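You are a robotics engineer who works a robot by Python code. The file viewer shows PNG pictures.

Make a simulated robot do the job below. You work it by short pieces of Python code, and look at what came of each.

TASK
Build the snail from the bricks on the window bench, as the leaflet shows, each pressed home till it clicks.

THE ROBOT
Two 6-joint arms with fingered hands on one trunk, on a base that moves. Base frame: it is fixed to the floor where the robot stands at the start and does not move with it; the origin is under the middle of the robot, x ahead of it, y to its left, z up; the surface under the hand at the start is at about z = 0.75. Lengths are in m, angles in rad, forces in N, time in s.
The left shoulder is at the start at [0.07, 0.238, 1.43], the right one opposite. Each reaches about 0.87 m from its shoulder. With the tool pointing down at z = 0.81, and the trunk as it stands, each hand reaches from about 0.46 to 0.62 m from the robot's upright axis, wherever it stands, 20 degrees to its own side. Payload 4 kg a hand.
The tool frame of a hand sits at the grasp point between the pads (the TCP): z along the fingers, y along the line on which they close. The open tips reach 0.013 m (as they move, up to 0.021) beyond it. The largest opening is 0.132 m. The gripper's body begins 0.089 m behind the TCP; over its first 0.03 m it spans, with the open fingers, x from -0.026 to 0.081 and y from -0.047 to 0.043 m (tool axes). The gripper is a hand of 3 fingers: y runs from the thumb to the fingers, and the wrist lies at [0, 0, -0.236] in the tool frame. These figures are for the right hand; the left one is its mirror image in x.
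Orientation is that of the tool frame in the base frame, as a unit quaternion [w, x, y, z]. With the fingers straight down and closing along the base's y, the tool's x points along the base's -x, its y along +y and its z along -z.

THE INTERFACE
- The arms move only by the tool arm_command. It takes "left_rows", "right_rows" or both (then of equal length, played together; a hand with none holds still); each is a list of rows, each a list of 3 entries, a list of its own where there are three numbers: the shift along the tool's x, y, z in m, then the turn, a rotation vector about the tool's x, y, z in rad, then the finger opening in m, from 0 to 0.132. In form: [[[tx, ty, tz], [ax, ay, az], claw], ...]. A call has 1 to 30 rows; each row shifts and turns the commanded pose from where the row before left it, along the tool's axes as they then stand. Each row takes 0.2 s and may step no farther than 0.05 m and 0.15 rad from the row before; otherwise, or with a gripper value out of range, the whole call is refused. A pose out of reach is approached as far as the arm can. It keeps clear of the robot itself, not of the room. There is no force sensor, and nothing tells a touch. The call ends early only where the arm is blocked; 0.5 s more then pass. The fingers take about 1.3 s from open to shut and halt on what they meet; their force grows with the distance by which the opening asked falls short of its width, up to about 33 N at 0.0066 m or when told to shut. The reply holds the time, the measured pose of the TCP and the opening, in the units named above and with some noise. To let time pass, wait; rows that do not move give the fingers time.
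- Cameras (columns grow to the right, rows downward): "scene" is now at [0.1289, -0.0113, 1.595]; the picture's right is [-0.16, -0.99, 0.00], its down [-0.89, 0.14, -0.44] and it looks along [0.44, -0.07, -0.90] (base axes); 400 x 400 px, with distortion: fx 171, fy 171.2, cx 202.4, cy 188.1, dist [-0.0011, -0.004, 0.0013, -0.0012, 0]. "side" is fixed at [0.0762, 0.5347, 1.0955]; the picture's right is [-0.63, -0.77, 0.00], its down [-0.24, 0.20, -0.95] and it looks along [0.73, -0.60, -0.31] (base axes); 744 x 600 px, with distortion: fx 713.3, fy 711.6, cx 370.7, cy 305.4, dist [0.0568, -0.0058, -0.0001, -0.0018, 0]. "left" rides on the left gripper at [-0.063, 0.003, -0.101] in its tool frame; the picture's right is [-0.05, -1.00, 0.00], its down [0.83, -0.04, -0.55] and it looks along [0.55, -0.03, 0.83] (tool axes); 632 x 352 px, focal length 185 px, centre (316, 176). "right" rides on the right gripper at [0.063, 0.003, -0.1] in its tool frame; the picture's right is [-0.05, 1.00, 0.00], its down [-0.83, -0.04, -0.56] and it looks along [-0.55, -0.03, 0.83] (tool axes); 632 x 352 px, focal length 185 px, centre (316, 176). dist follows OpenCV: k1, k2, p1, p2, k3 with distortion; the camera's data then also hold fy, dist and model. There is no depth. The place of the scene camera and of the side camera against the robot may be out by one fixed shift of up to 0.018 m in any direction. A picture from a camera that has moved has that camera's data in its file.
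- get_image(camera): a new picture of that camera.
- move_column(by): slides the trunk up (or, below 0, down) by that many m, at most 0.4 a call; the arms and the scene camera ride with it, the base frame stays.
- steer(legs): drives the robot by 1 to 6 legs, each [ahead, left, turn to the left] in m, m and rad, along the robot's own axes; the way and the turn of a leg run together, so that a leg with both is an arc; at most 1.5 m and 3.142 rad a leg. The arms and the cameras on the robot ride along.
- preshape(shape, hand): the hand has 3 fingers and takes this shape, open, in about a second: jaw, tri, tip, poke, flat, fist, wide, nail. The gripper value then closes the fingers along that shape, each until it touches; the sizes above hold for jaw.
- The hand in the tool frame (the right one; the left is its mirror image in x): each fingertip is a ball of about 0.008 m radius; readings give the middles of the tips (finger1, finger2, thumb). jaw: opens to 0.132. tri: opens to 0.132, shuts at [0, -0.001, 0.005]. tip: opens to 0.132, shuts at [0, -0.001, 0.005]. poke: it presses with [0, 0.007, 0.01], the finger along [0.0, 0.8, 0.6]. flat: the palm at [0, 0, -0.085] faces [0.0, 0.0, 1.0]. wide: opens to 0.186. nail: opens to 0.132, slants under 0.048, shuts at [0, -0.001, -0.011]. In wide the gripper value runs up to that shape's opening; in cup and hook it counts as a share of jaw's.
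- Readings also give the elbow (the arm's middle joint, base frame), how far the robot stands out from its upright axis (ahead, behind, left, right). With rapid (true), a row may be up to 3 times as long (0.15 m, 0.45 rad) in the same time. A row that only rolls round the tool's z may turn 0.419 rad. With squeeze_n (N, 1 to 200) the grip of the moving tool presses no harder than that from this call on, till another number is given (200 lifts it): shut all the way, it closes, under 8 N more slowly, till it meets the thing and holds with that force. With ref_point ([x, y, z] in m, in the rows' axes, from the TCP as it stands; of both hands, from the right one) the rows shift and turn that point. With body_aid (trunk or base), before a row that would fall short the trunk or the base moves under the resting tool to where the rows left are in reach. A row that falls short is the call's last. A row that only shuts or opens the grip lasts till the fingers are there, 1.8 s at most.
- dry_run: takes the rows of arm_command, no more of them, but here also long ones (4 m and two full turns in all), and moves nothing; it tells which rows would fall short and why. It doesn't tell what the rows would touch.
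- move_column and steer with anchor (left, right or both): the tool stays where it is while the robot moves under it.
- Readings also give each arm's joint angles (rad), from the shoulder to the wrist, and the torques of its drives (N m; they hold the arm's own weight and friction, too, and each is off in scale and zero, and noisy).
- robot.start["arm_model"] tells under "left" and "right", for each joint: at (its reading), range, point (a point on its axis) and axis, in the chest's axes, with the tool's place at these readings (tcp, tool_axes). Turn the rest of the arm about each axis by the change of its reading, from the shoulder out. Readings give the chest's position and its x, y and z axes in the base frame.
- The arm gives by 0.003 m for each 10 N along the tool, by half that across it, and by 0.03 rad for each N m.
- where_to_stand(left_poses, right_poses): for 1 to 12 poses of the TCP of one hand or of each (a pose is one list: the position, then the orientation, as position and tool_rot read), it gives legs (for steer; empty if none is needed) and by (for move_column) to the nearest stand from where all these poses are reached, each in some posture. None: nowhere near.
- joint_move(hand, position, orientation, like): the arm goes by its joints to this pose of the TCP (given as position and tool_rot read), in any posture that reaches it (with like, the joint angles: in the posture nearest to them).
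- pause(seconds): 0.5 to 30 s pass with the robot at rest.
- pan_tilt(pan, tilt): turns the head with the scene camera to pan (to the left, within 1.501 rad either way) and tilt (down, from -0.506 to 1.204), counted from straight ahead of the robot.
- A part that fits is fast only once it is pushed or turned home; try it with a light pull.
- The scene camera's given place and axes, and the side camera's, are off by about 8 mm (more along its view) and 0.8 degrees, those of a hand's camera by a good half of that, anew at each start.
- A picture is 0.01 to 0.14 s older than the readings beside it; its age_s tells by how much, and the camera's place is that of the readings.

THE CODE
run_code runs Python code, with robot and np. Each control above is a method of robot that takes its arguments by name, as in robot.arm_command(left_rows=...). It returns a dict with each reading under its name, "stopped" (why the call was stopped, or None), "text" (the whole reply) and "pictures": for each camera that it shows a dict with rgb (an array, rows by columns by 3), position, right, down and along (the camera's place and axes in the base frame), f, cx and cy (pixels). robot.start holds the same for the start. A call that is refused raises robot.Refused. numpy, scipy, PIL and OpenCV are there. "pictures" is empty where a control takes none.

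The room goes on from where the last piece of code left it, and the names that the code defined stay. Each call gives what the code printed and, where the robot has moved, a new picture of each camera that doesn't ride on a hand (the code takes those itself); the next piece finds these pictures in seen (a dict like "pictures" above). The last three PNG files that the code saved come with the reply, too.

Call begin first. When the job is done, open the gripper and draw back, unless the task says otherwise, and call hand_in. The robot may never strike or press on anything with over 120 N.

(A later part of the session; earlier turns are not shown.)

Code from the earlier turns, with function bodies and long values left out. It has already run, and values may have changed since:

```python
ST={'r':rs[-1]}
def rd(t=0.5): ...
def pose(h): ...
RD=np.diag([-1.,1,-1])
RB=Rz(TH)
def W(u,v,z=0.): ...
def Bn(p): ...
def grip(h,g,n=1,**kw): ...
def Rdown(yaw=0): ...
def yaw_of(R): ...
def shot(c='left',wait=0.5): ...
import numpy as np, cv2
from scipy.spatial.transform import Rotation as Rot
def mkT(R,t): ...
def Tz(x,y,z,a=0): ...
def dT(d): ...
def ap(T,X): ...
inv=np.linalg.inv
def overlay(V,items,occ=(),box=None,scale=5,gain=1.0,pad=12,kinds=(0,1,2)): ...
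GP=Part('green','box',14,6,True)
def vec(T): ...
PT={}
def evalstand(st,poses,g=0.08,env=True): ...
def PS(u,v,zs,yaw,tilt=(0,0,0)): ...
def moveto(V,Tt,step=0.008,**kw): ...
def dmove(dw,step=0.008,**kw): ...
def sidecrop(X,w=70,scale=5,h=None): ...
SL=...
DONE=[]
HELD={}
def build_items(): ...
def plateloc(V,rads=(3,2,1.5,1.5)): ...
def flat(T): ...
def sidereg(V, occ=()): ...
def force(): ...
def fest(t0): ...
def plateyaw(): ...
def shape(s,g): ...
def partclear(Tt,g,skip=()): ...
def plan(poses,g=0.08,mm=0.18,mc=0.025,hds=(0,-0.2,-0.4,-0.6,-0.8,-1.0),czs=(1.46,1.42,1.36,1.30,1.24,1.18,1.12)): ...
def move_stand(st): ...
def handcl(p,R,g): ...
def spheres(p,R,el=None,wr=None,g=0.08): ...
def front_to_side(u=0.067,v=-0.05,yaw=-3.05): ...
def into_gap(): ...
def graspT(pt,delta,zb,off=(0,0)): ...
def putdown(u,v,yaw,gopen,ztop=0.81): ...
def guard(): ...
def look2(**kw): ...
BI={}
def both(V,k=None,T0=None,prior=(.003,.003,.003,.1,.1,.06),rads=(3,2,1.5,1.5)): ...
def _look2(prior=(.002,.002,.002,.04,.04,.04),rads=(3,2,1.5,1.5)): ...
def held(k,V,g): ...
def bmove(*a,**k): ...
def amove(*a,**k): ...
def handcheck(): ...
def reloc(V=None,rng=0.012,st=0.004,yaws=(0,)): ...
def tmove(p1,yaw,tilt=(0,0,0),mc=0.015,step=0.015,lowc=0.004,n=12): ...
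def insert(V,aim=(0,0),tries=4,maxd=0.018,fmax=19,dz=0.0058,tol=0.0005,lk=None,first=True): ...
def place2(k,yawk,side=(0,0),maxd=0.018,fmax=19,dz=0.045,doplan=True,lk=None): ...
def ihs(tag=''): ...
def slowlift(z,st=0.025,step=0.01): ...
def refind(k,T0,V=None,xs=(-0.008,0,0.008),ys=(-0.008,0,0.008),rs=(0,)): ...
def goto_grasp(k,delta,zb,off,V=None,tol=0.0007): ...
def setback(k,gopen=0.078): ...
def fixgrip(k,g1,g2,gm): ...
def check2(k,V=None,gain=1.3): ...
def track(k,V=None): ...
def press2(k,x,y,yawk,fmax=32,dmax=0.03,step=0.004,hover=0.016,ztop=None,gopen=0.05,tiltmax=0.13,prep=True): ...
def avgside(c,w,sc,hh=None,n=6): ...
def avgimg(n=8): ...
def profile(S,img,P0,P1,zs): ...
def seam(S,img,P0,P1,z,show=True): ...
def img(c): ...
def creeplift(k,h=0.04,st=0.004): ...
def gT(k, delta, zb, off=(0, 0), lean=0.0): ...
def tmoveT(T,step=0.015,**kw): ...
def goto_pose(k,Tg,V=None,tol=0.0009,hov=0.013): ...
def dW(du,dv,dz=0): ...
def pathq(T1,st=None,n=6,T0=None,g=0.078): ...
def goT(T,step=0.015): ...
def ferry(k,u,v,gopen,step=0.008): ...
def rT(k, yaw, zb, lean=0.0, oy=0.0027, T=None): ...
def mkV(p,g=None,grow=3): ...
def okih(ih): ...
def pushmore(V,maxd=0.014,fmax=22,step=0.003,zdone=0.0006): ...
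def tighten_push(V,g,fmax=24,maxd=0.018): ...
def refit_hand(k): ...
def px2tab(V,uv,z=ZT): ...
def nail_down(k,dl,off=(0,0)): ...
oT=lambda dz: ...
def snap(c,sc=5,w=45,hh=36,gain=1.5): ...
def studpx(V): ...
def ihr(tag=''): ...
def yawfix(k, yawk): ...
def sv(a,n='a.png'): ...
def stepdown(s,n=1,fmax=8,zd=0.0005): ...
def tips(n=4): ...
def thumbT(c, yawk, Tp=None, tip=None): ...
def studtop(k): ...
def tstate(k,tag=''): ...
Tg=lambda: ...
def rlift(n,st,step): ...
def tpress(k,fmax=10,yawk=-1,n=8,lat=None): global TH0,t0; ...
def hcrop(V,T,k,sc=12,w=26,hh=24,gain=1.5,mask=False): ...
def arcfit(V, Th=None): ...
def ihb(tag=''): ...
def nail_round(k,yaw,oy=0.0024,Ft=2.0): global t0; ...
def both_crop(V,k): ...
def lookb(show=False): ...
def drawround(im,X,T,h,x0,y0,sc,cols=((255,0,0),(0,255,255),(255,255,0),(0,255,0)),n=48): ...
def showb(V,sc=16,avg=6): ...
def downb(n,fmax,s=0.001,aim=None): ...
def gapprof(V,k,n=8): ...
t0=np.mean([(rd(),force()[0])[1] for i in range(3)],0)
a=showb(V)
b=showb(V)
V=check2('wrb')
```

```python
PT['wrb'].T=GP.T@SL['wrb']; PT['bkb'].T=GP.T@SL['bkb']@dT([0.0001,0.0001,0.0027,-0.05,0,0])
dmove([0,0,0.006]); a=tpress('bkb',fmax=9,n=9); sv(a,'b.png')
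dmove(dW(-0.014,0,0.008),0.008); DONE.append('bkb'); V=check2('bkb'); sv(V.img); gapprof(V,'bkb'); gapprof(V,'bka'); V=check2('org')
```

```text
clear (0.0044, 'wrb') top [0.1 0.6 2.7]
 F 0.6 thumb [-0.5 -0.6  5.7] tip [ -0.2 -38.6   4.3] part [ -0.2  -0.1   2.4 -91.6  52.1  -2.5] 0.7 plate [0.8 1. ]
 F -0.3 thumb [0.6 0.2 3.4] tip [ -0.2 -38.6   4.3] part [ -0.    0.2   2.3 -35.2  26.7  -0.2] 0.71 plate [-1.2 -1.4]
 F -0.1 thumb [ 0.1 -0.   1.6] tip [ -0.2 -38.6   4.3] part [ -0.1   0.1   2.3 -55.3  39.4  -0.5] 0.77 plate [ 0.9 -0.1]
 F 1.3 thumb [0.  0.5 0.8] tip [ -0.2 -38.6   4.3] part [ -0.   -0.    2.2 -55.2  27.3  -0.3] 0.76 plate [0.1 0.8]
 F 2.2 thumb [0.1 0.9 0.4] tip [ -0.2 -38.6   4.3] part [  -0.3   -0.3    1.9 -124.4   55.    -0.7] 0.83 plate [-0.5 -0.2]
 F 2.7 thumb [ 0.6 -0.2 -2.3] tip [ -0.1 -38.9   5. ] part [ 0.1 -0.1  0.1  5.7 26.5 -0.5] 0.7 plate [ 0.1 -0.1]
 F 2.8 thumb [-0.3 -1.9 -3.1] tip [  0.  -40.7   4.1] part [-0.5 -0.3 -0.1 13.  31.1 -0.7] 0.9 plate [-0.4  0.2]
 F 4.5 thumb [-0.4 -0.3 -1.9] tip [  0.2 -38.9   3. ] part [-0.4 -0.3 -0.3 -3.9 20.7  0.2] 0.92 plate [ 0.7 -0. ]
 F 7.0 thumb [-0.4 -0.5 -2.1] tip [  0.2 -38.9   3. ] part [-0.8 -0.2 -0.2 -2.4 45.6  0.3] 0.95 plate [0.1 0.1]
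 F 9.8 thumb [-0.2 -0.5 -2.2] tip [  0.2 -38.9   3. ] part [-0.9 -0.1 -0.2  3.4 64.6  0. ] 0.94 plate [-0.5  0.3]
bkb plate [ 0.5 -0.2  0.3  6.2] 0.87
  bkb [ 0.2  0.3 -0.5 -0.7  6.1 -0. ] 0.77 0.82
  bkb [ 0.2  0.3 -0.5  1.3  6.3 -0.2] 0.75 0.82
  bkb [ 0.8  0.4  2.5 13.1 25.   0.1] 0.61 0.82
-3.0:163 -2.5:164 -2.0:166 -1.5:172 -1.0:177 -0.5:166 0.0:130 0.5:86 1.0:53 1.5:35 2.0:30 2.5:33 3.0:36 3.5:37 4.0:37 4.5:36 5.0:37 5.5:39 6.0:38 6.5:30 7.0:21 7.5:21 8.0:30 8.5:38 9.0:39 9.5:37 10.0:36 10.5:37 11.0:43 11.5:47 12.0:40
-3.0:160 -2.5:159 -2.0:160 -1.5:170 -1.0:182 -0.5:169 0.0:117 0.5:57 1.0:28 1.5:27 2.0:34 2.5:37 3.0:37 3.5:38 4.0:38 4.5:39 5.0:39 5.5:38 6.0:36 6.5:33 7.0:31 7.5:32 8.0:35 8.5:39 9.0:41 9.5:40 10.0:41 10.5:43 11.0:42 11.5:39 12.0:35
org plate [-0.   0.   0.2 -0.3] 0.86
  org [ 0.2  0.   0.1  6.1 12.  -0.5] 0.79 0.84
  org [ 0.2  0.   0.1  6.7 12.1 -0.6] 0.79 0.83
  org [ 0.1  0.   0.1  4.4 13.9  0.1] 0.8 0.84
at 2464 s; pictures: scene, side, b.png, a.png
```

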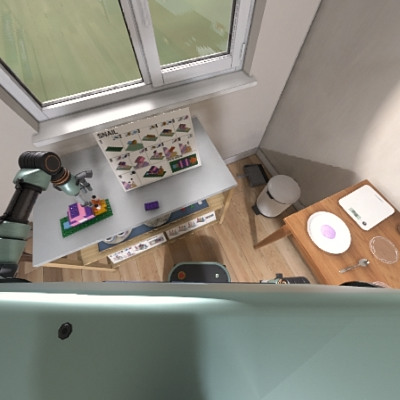

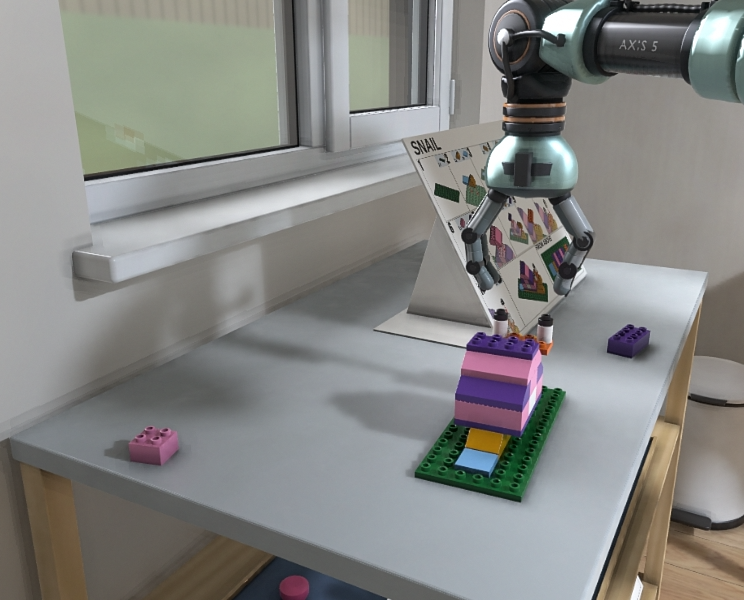

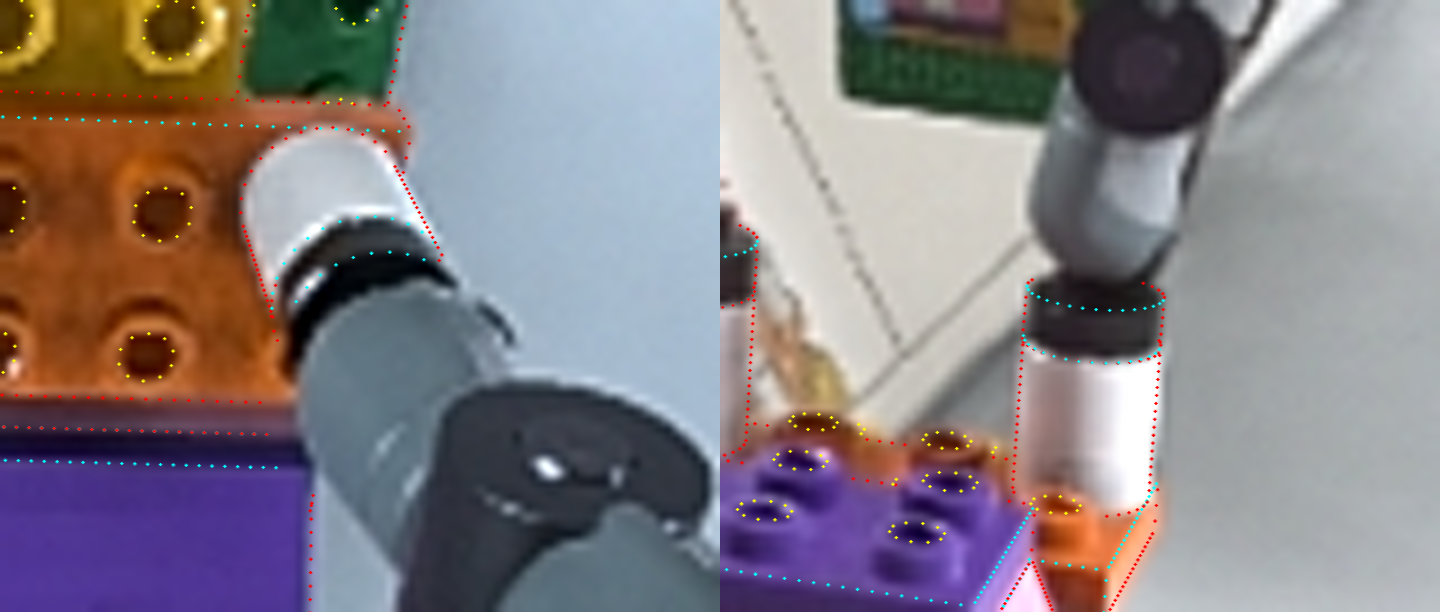

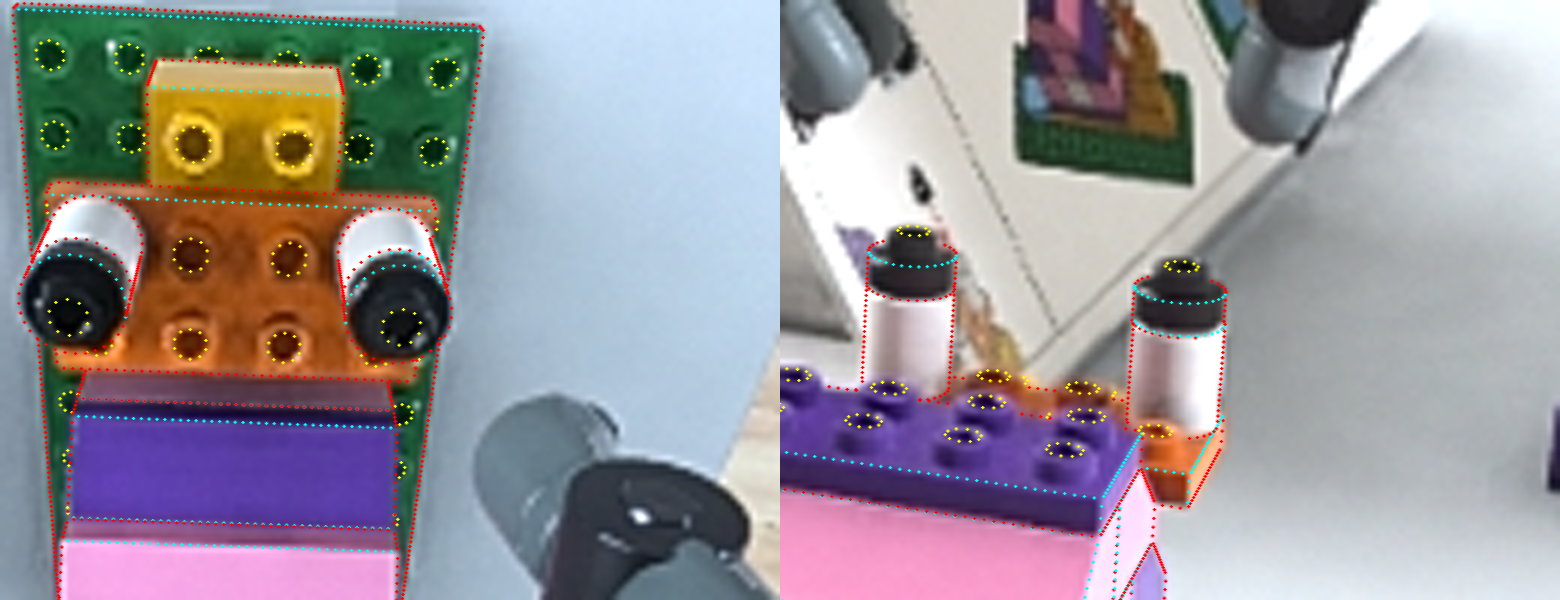

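```python
c=np.array([0.080,0,0.0704+0.0015])
for yk in (-2,0):
    T=thumbT(c-[0,0,0.002],yk); print(yk,partclear(T,0.06,skip=('org','y3')),Bn(T[:3,3])); pathq(T,None,3,g=0.06)
print(Bn(GP.T[:3,3]),plateyaw())
```

```text
-2 (0.0061, 'bka') [ 0.4855 -0.2727  0.833 ]
   [ 0.483 -0.24   0.887] (np.float64(0.202), np.float64(0.35), array([ 0.06,  0.71,  0.  ,  1.59,  0.72, -1.66,  0.52])) 0.119
   [ 0.484 -0.256  0.86 ] (np.float64(0.189), np.float64(0.37), array([ 0.09,  0.61,  0.  ,  1.53,  0.61, -1.63, -0.3 ])) 0.088
   [ 0.486 -0.273  0.833] (np.float64(0.177), np.float64(0.42), array([ 0.11,  0.52,  0.  ,  1.47,  0.52, -1.59, -1.11])) 0.07
0 (-0.013, 'p24') [ 0.4762 -0.1961  0.833 ]
   [ 0.483 -0.24   0.887] (np.float64(0.202), np.float64(0.35), array([ 0.06,  0.71,  0.  ,  1.59,  0.72, -1.66,  0.52])) 0.119
   [ 0.48  -0.218  0.86 ] (np.float64(0.195), np.float64(0.45), array([ 0.01,  0.73,  0.  ,  1.53,  0.74, -1.56,  1.27])) 0.125
   [ 0.476 -0.196  0.833] (np.float64(0.193), np.float64(0.52), array([-0.01,  0.73,  0.  ,  1.45,  0.74, -1.47,  2.01])) 0.132
[ 0.4716 -0.1549  0.7508] -1.4548412298752789
at 2464 s; pictures: none, as the robot has not moved
```

```python
dmove([0,0,0.008]); T=thumbT(c+[0,0,0.05],-2); tmoveT(T,step=0.012)
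TH0=tips(3)[2]
def pl():
    V=mkV(shot()); Tp,info=plateloc(V,(4,3,2,1.5,1.5)); V.Tp=Tp; V.pd=vec(inv(GP.T)@Tp)*1000; assert info['inl']>0.6; GP.T=flat(Tp)
    V.c=ap(inv(Tp)@V.tool,np.array(ST['r']['left_fingertips'])[2][None])[0]; return V
V=pl(); moveto(V,thumbT(c+[0,0,0.03],-2,V.Tp),step=0.006); V=pl(); print(V.c*1000)
moveto(V,thumbT(c+[0,0,0.008],-2,V.Tp),step=0.005); V=pl(); print(V.c*1000); t0=np.mean([(rd(),force()[0])[1] for i in range(3)],0)
moveto(V,thumbT(c+[0,0,0.002],-2,V.Tp),step=0.003); d=0
for i in range(8):
    dmove([0,0,-0.002],0.002); d+=0.002; V=pl(); F=fest(t0); print((V.c*1000).round(1),round(F,1),V.pd[:2].round(1))
    if F>13: break
sv(snap((GP.T@SL['org'])[:3,3]+[0,0,0.01],sc=6,w=55,hh=42),'b.png')
dmove([0,0,d],0.003); dmove([0,0,0.045],0.006)
V=check2('org'); sv(V.img)
```

```text
[ 79.5611   0.2738 109.3338]
[80.5943  0.0945 87.3101]
[81.3 -0.9 81. ] 0.9 [-0.4  0.7]
[82.5 -0.7 79.5] 2.7 [-0.8 -0.4]
[82.5 -0.8 78.6] 4.7 [-0.  -0.4]
[82.3 -0.6 78.8] 7.3 [-0.6  0. ]
[82.9 -0.6 78.1] 9.6 [-0.3 -0.7]
[83.2 -0.6 78.2] 11.9 [ 0.9 -0.3]
[82.4 -0.6 78.7] 14.8 [-0.4  1. ]
org plate [-0.4 -0.3  0.3  1.1] 0.86
  org [-0.2 -0.1  0.1  1.7 13.1  5.3] 0.79 0.84
  org [-0.2 -0.1  0.1  2.3 13.5  5.5] 0.78 0.84
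  org [ -0.   -1.1   1.4 -50.8  49.6  22.8] 0.73 0.84
at 2487 s; pictures: scene, side, b.png, a.png
```

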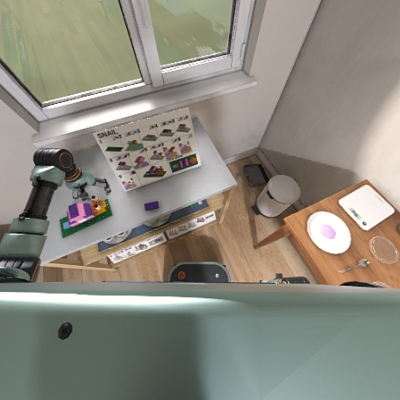

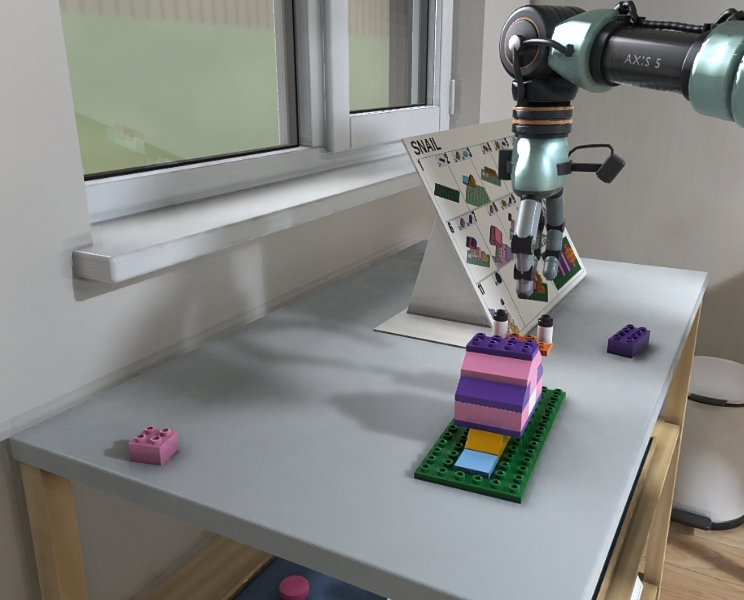

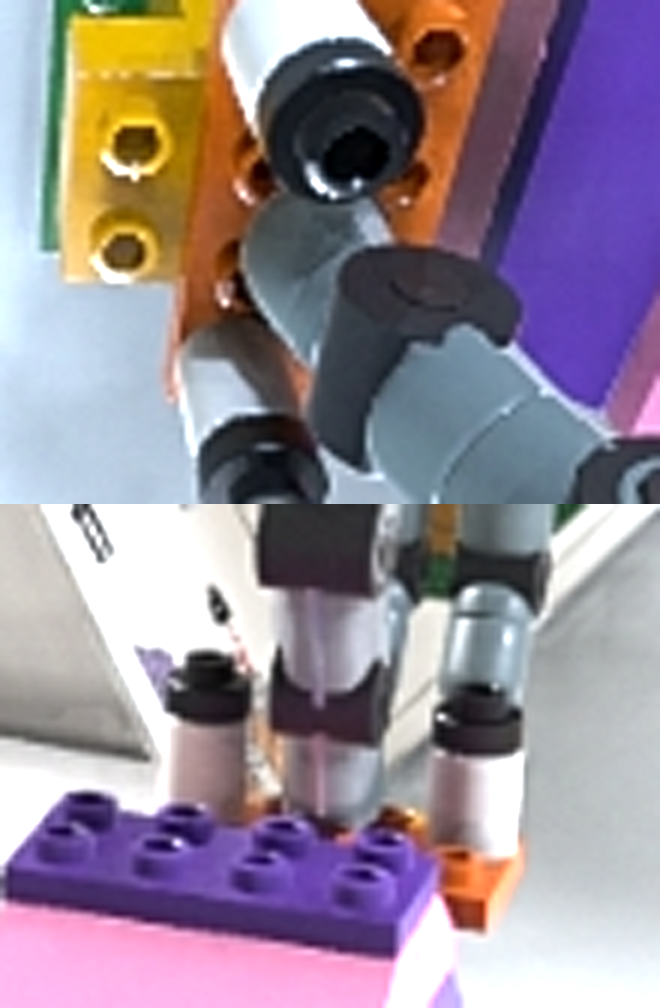

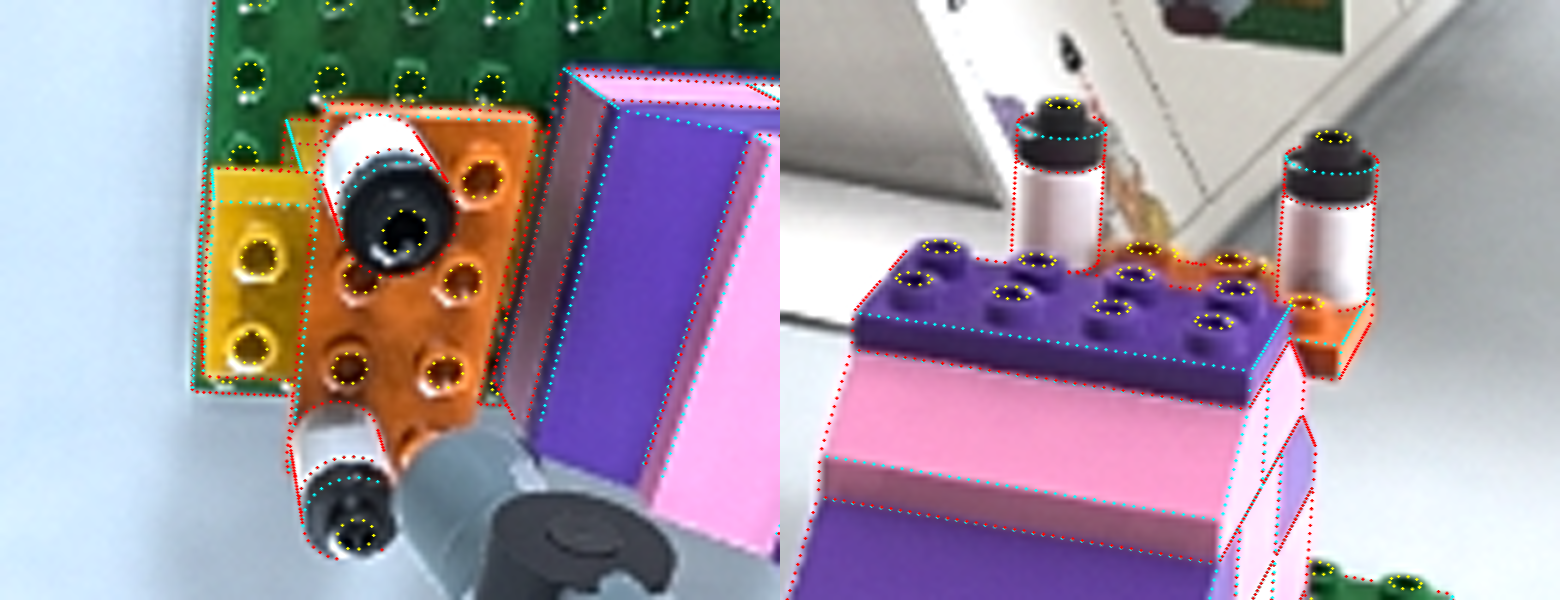

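```python
PT['org'].T=GP.T@SL['org']
dmove([0,0,0.895-pose('left')[0][2]],0.01); grip('left',0.02)
def TP(x,y,z): return GP.T@mkT(RD,[x,y,z])
T=TP(-0.078,-0.020,0.049); print(Bn(T[:3,3]),yaw_of(T[:3,:3]),partclear(T,0.02),partclear(TP(-0.068,-0.020,0.049),0.02))
pathq(Tz(0,0,0.09)@T,None,3,g=0.02); pathq(T,None,2,T0=Tz(0,0,0.09)@T,g=0.02)
```

```text
[ 0.4418 -0.0768  0.7998] -1.4581732144984718 (0.0064, 'ys') (-0.0027, 'psa')
   [ 0.486 -0.272  0.895] (np.float64(0.203), np.float64(0.27), array([ 0.12,  0.61,  0.  ,  1.62,  0.62, -1.74, -1.04])) 0.109
   [ 0.464 -0.174  0.892] (np.float64(0.224), np.float64(0.28), array([-0.14,  0.97,  0.  ,  1.63,  0.97, -1.47, -0.23])) 0.175
   [ 0.442 -0.077  0.89 ] (np.float64(0.312), np.float64(-0.15), array([-0.57,  1.4 ,  0.  ,  1.54,  1.43, -1.  ,  0.47])) 0.263
   [ 0.442 -0.077  0.89 ] (np.float64(0.312), np.float64(-0.15), array([-0.57,  1.4 ,  0.  ,  1.54,  1.43, -1.  ,  0.47])) 0.263
   [ 0.442 -0.077  0.8  ] (np.float64(0.309), np.float64(0.31), array([-0.22,  0.94,  0.  ,  1.27,  1.01, -1.18,  0.25])) 0.238
at 2489 s; pictures: scene, side
```

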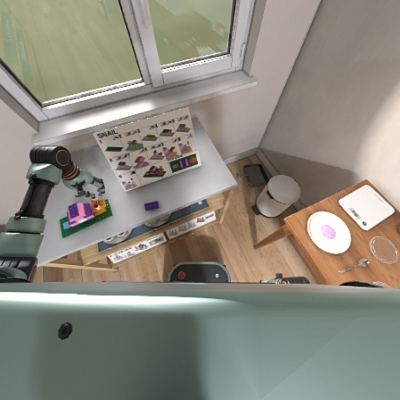

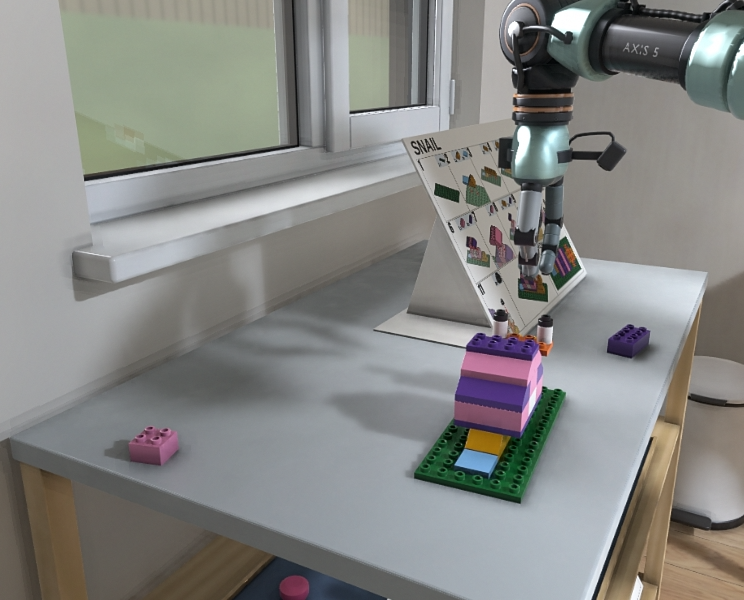

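```python
P=PS(0.442,-0.077,(0.80,0.885),-1.46)+PS(0.446,-0.115,(0.80,0.885),-1.46)
r=plan(P,0.02); print(r); print(evalstand(r[0],P,0.02)[2].round(2))
move_stand(r[0])
V=mkV(shot()); Tp,info=plateloc(V,(8,6,4,3,2,1.5,1.5)); print((vec(inv(GP.T)@Tp)*1000).round(1),info['inl'])
tmoveT(Tz(0,0,0.088)@TP(-0.080,-0.020,0.050),step=0.015); V=pl()
moveto(V,V.Tp@mkT(RD,[-0.080,-0.020,0.075]),step=0.01); V=pl()
moveto(V,V.Tp@mkT(RD,[-0.078,-0.020,0.050]),step=0.006); V=pl(); print((inv(V.Tp)@V.tool)[:3,3]*1000,Bn(GP.T[:3,3]),plateyaw())
sv(cv2.resize(V.p['rgb'],None,fx=2,fy=2,interpolation=cv2.INTER_CUBIC))
```

```text
(array([-0.1295, -0.5   , -0.398 ,  1.3616]), np.float64(0.4279940319949245), np.float64(0.20665382278942682))
[[ 0.01  0.85  0.    1.06  0.91 -1.26  0.12]
 [-0.16  1.1   0.    1.34  1.14 -1.31  0.3 ]
 [ 0.03  0.79  0.    1.14  0.83 -1.31  0.2 ]
 [-0.1   1.02  0.    1.41  1.04 -1.39  0.37]]
base [-0.1264 -0.5004 -0.398 ]
stand [-0.1264 -0.5004 -0.398   1.3628] tcp [ 0.4406 -0.2763  0.8968]
[  0.4   0.1   0.3 -12.   -2.5  -0.9] 0.81
[-79.1202 -18.9187  49.6956] [ 0.4712 -0.1518  0.7508] -1.4559841748260713
at 2499 s; pictures: scene, side, a.png
```

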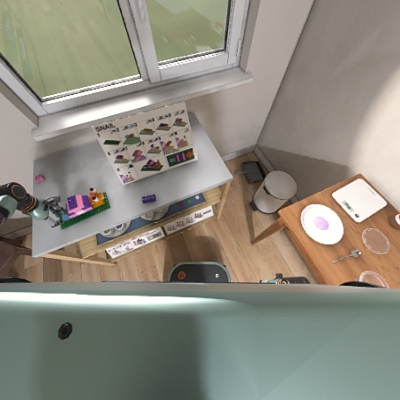

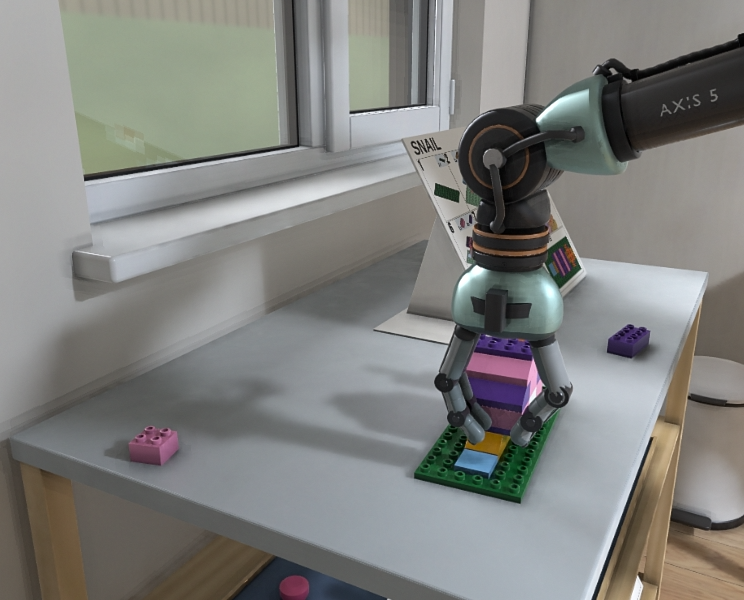

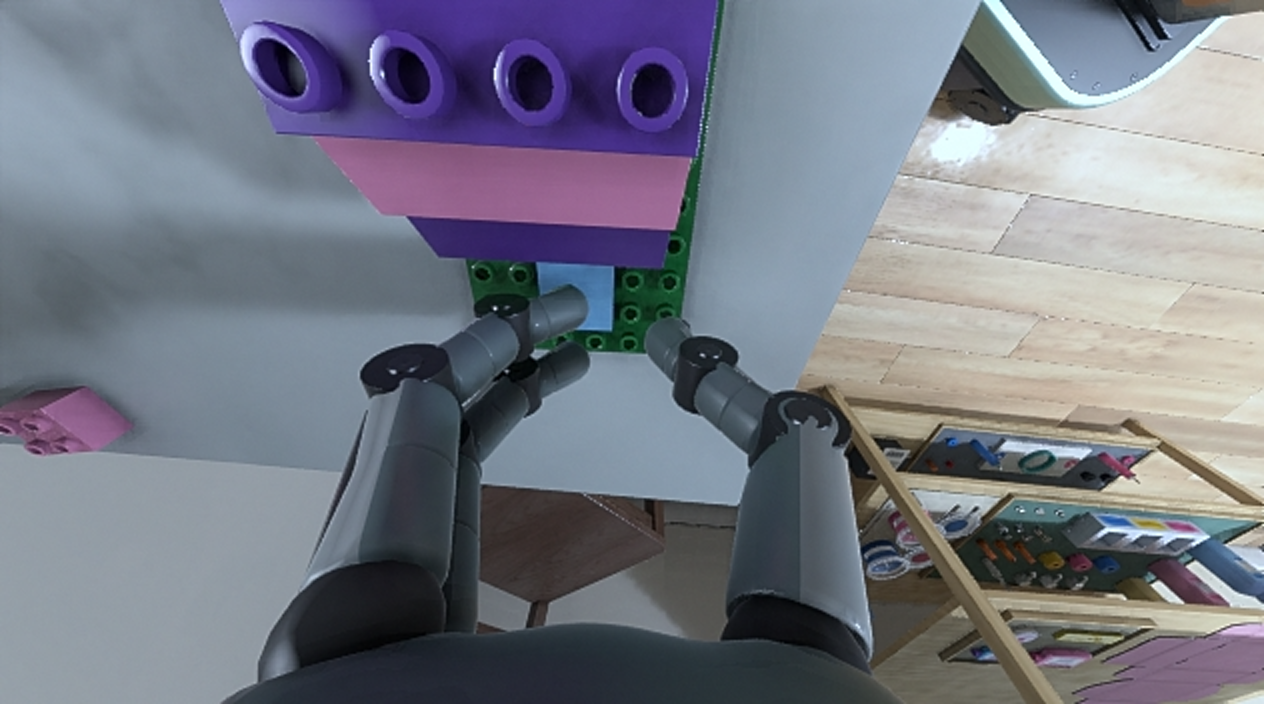

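```python
dX=GP.T[:3,0].copy(); dmove(dX*0.011,0.003); V=pl(); print((inv(V.Tp)@V.tool)[:3,3]*1000,Bn(GP.T[:3,3]),plateyaw())
for i in range(5):
    d=dW(0,-0.006); dmove(d,0.002); GP.T=Tz(*d)@GP.T; V=pl()
    print(((inv(V.Tp)@V.tool)[:3,3]*1000).round(1),Bn(GP.T[:3,3]).round(4),round(plateyaw(),3),V.pd.round(1))
    if np.abs(V.pd[:2]).max()>4: break
dmove(-dX*0.014,0.004); dmove([0,0,0.085],0.01); V=pl(); print(Bn(GP.T[:3,3]).round(4),round(plateyaw(),3))
```

```text
[-67.2226 -19.4015  50.7021] [ 0.4712 -0.1527  0.7508] -1.454959093256693
[-66.6 -19.3  50.7] [ 0.4711 -0.1574  0.7508] -1.451 [-1.3  0.1 -0.1 -2.1 -3.9  4.1]
[-66.5 -19.8  51. ] [ 0.4714 -0.1623  0.7508] -1.454 [-1.   0.4  0.2 -1.5 -3.2 -3. ]
[-66.8 -19.1  50.9] [ 0.4725 -0.1684  0.7508] -1.455 [ 0.2  1.1  0.9 10.2 -5.  -1.6]
[-66.6 -20.7  50.7] [ 0.4727 -0.1745  0.7508] -1.456 [ 0.1  0.2 -0.7 -2.3 -3.8 -1. ]
[-66.5 -20.3  50.5] [ 0.472  -0.181   0.7508] -1.452 [ 0.4 -0.7 -0.1 -0.9 -3.7  4.2]
[ 0.4721 -0.182   0.7508] -1.453
at 2512 s; pictures: scene, side
```

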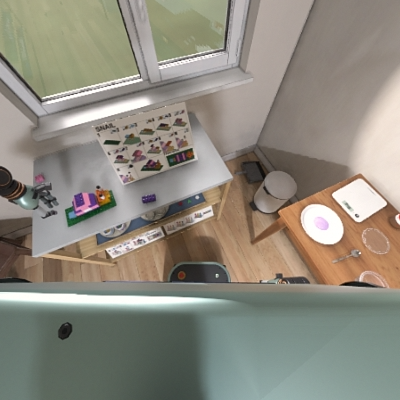

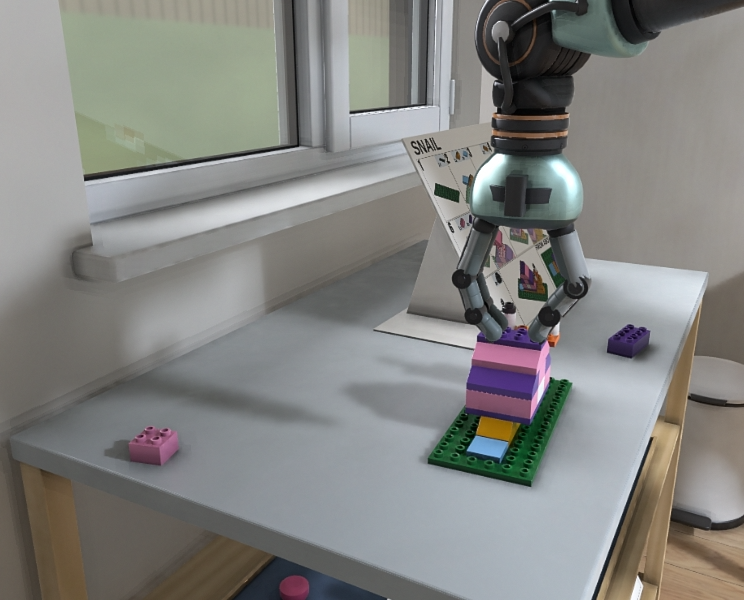

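```python
for k in DONE: PT[k].T=GP.T@SL[k]
dmove([0,0,0.015],0.01); tmove(W(0.40,-0.19,0.90),-2.2,step=0.02); tmove(W(0.355,-0.21,0.89),-3.03,step=0.02); grip('left',0.132)
tl=dW(0,1)*(-0.35)
pathq(mkT(Rot.from_rotvec(tl).as_matrix()@Rdown(-3.03),W(0.375,-0.205,0.80)),None,3,g=0.132)
print((Rot.from_rotvec(tl).as_matrix()@Rdown(-3.03))[:,2]@RB)
tmove(W(0.375,-0.205,0.80),-3.03,tilt=tl,step=0.015)
V=pl(); rgb=np.mean([img('left')['rgb'].astype(np.float32) for i in range(8)],0)
sv(cv2.resize(rgb[60:300,190:450],None,fx=5,fy=5,interpolation=cv2.INTER_CUBIC)*1.25)
import io,contextlib
for k in DONE:
    with contextlib.redirect_stdout(io.StringIO()): Vk=check2(k,V)
    print(k,(Vk.err*1000).round(1),Vk.inl); PT[k].T=GP.T@SL[k]
```

```text
[ 0.356 -0.21   0.889] (np.float64(0.318), np.float64(0.14), array([-0.42,  1.11,  0.  ,  1.91,  1.  , -1.31, -0.75])) 0.201
   [ 0.366 -0.207  0.845] (np.float64(0.321), np.float64(0.29), array([-0.48,  0.96,  0.  ,  1.88,  0.74, -1.14, -0.76])) 0.172
   [ 0.375 -0.205  0.8  ] (np.float64(0.321), np.float64(0.47), array([-0.5 ,  0.78,  0.  ,  1.79,  0.49, -0.94, -0.79])) 0.143
[ 0.3429 -0.     -0.9394]
ys [ 0.4  0.1  0.1 -1.5 -0.8 -4.9] 0.99
tile [-0.1  0.1  0.1  9.9  0.5 -1. ] 0.93
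y4a [ 0.4 -0.2  0.2 -1.9  7.5  4.7] 0.96
y4b [-0.4 -0.4  0.6 15.2  3.9 11.8] 0.89
Traceback (most recent call last):
  File "code282", line 12, in <module>
    with contextlib.redirect_stdout(io.StringIO()): Vk=check2(k,V)
                                                       ~~~~~~^^^^^
  File "code140", line 7, in check2
    pt.T=Tp@SL[k]@Tz(0,0,z0); S,T,e=both(V,k,prior=(.002,.002,.003,.06,.06,.05)); res.append((BI['inl'],S,T,e))
                                    ~~~~^^^^^^^^^^^^^^^^^^^^^^^^^^^^^^^^^^^^^^^^
  File "code97", line 20, in both
    T,info=fit([V,S],[(pt,I4)],T0,dof=range(5) if pt.kind=='round' else range(6),rads=rads,prior=prior,occ=[(p,V.Tp@t) for p,t in build_items()[1:] if p is not pt])
           ~~~^^^^^^^^^^^^^^^^^^^^^^^^^^^^^^^^^^^^^^^^^^^^^^^^^^^^^^^^^^^^^^^^^^^^^^^^^^^^^^^^^^^^^^^^^^^^^^^^^^^^^^^^^^^^^^^^^^^^^^^^^^^^^^^^^^^^^^^^^^^^^^^^^^^^^^
ValueError: need at least one array to concatenate
at 2520 s; pictures: scene, side, a.png
```

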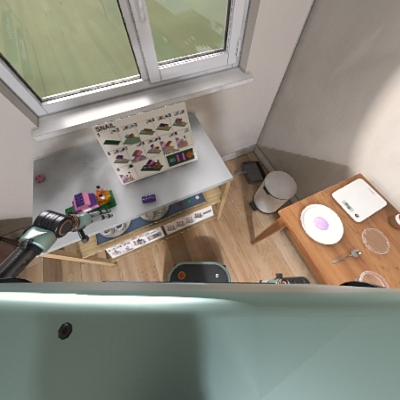

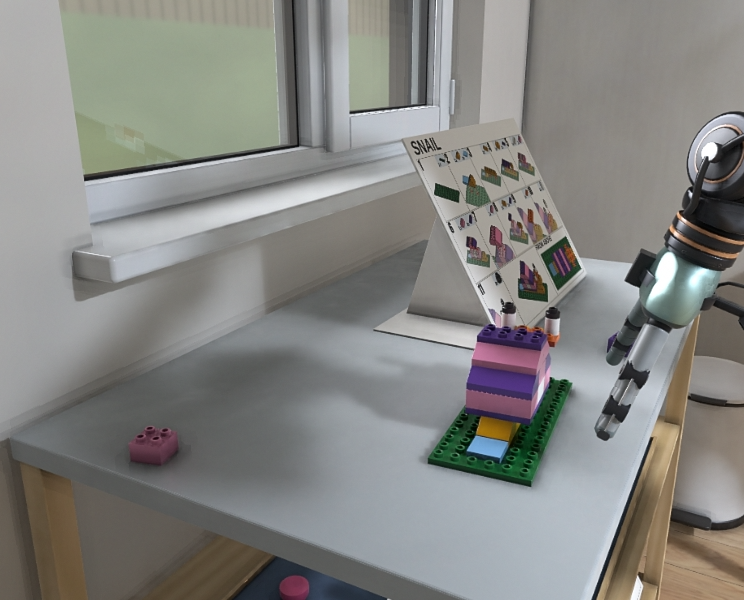

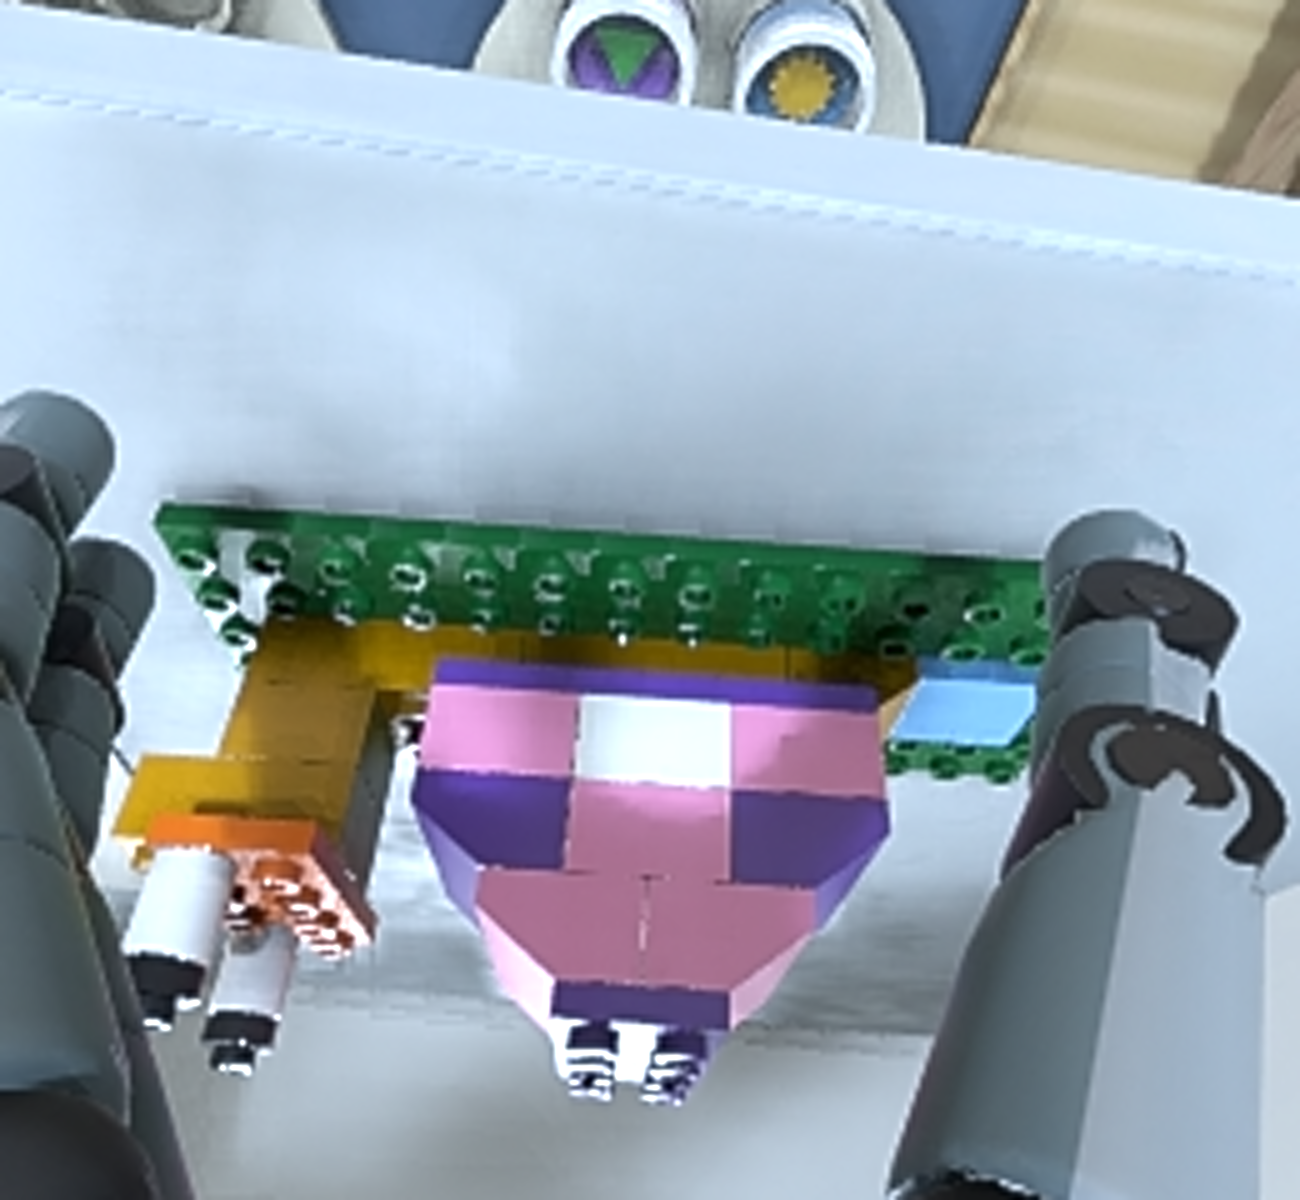

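```python
for k in DONE: PT[k].T=GP.T@SL[k]
V=pl()
for k in DONE:
    try:
        with contextlib.redirect_stdout(io.StringIO()): S,T,e=both(V,k,T0=V.Tp@SL[k],prior=(.001,.001,.003,.02,.02,.02))
        print(k,(e*1000).round(1),BI['inl'])
    except Exception as ex: print(k,'n/a')
S=sidereg(V,[]); items=[(p,V.Tp@t) for p,t in build_items()]
sv(np.ascontiguousarray(np.array(overlay(V,items,box=[200,150,420,290],scale=6,gain=1.2))[::-1,::-1]))
sv(np.hstack([cv2.resize(avgimg(8)[290:495,415:585].astype(np.float32),None,fx=4.5,fy=4.5,interpolation=cv2.INTER_CUBIC)[:920,:765]*1.15,cv2.resize(np.array(overlay(S,items,box=[415,290,585,495],scale=5,gain=1.15)),(765,922))[:920]]),'b.png')
```

```text
ys [ 0.2  0.1  0.1 -0.4  1.5 -1.4] 0.96
tile [-0.1  0.1  0.   7.3  0.7 -0.5] 0.92
y4a [ 0.4 -0.2  0.3 -0.4  3.2  2.3] 0.96
y4b [ 0.   0.1  0.2  1.5 -6.7  4.6] 0.89
p46 [ 0.2 -0.1 -0.2  1.3  3.1  0.3] 0.99
y2 [ 0.   0.1  0.  -0.6 -0.3 -5.3] 1.0
k4b [-0.  -0.1 -0.  -2.8  0.   1.9] 0.92
w4 [ 0.  -0.1  0.  -0.5 -0.5 -0.5] 1.0
k4a [ 0.1 -0.3 -0.   0.5  1.3 -0.5] 0.96
psa [ 0.1 -0.2 -0.1 -1.1 -0.4 -1.3] 0.98
k4c [-0.1 -0.   0.  -0.1  0.7 -1.6] 1.0
psb [ 0.1 -0.   0.  -2.5  0.2 -3.4] 0.96
ksa [-0.2 -0.1 -0.1  0.6 -0.5  0.9] 0.95
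ksb [-0.3 -0.1 -0.1 -6.9 -2.8 -3.7] 0.94
y3 [ 0.   0.2  0.4 -2.4 -2.4 -1.1] 0.89
p24 [ 0.3  0.  -0.4 -9.6 -6.9 -9.3] 0.69
org [-0.1  0.   0.2  0.4 -8.5 -0.8] 0.76
wra [-0.3  0.1  0.   3.1 -1.1  0. ] 0.88
wrb [-0.1  0.1  0.  -0.5 -0.9 -0. ] 0.89
bka [-0.1  0.2 -0.9 -9.8  2.2 -0. ] 0.62
bkb [ 0.3  0.2 -0.5 -0.7  0.4  0. ] 0.64
at 2520 s; pictures: scene, side, a.png, b.png
```

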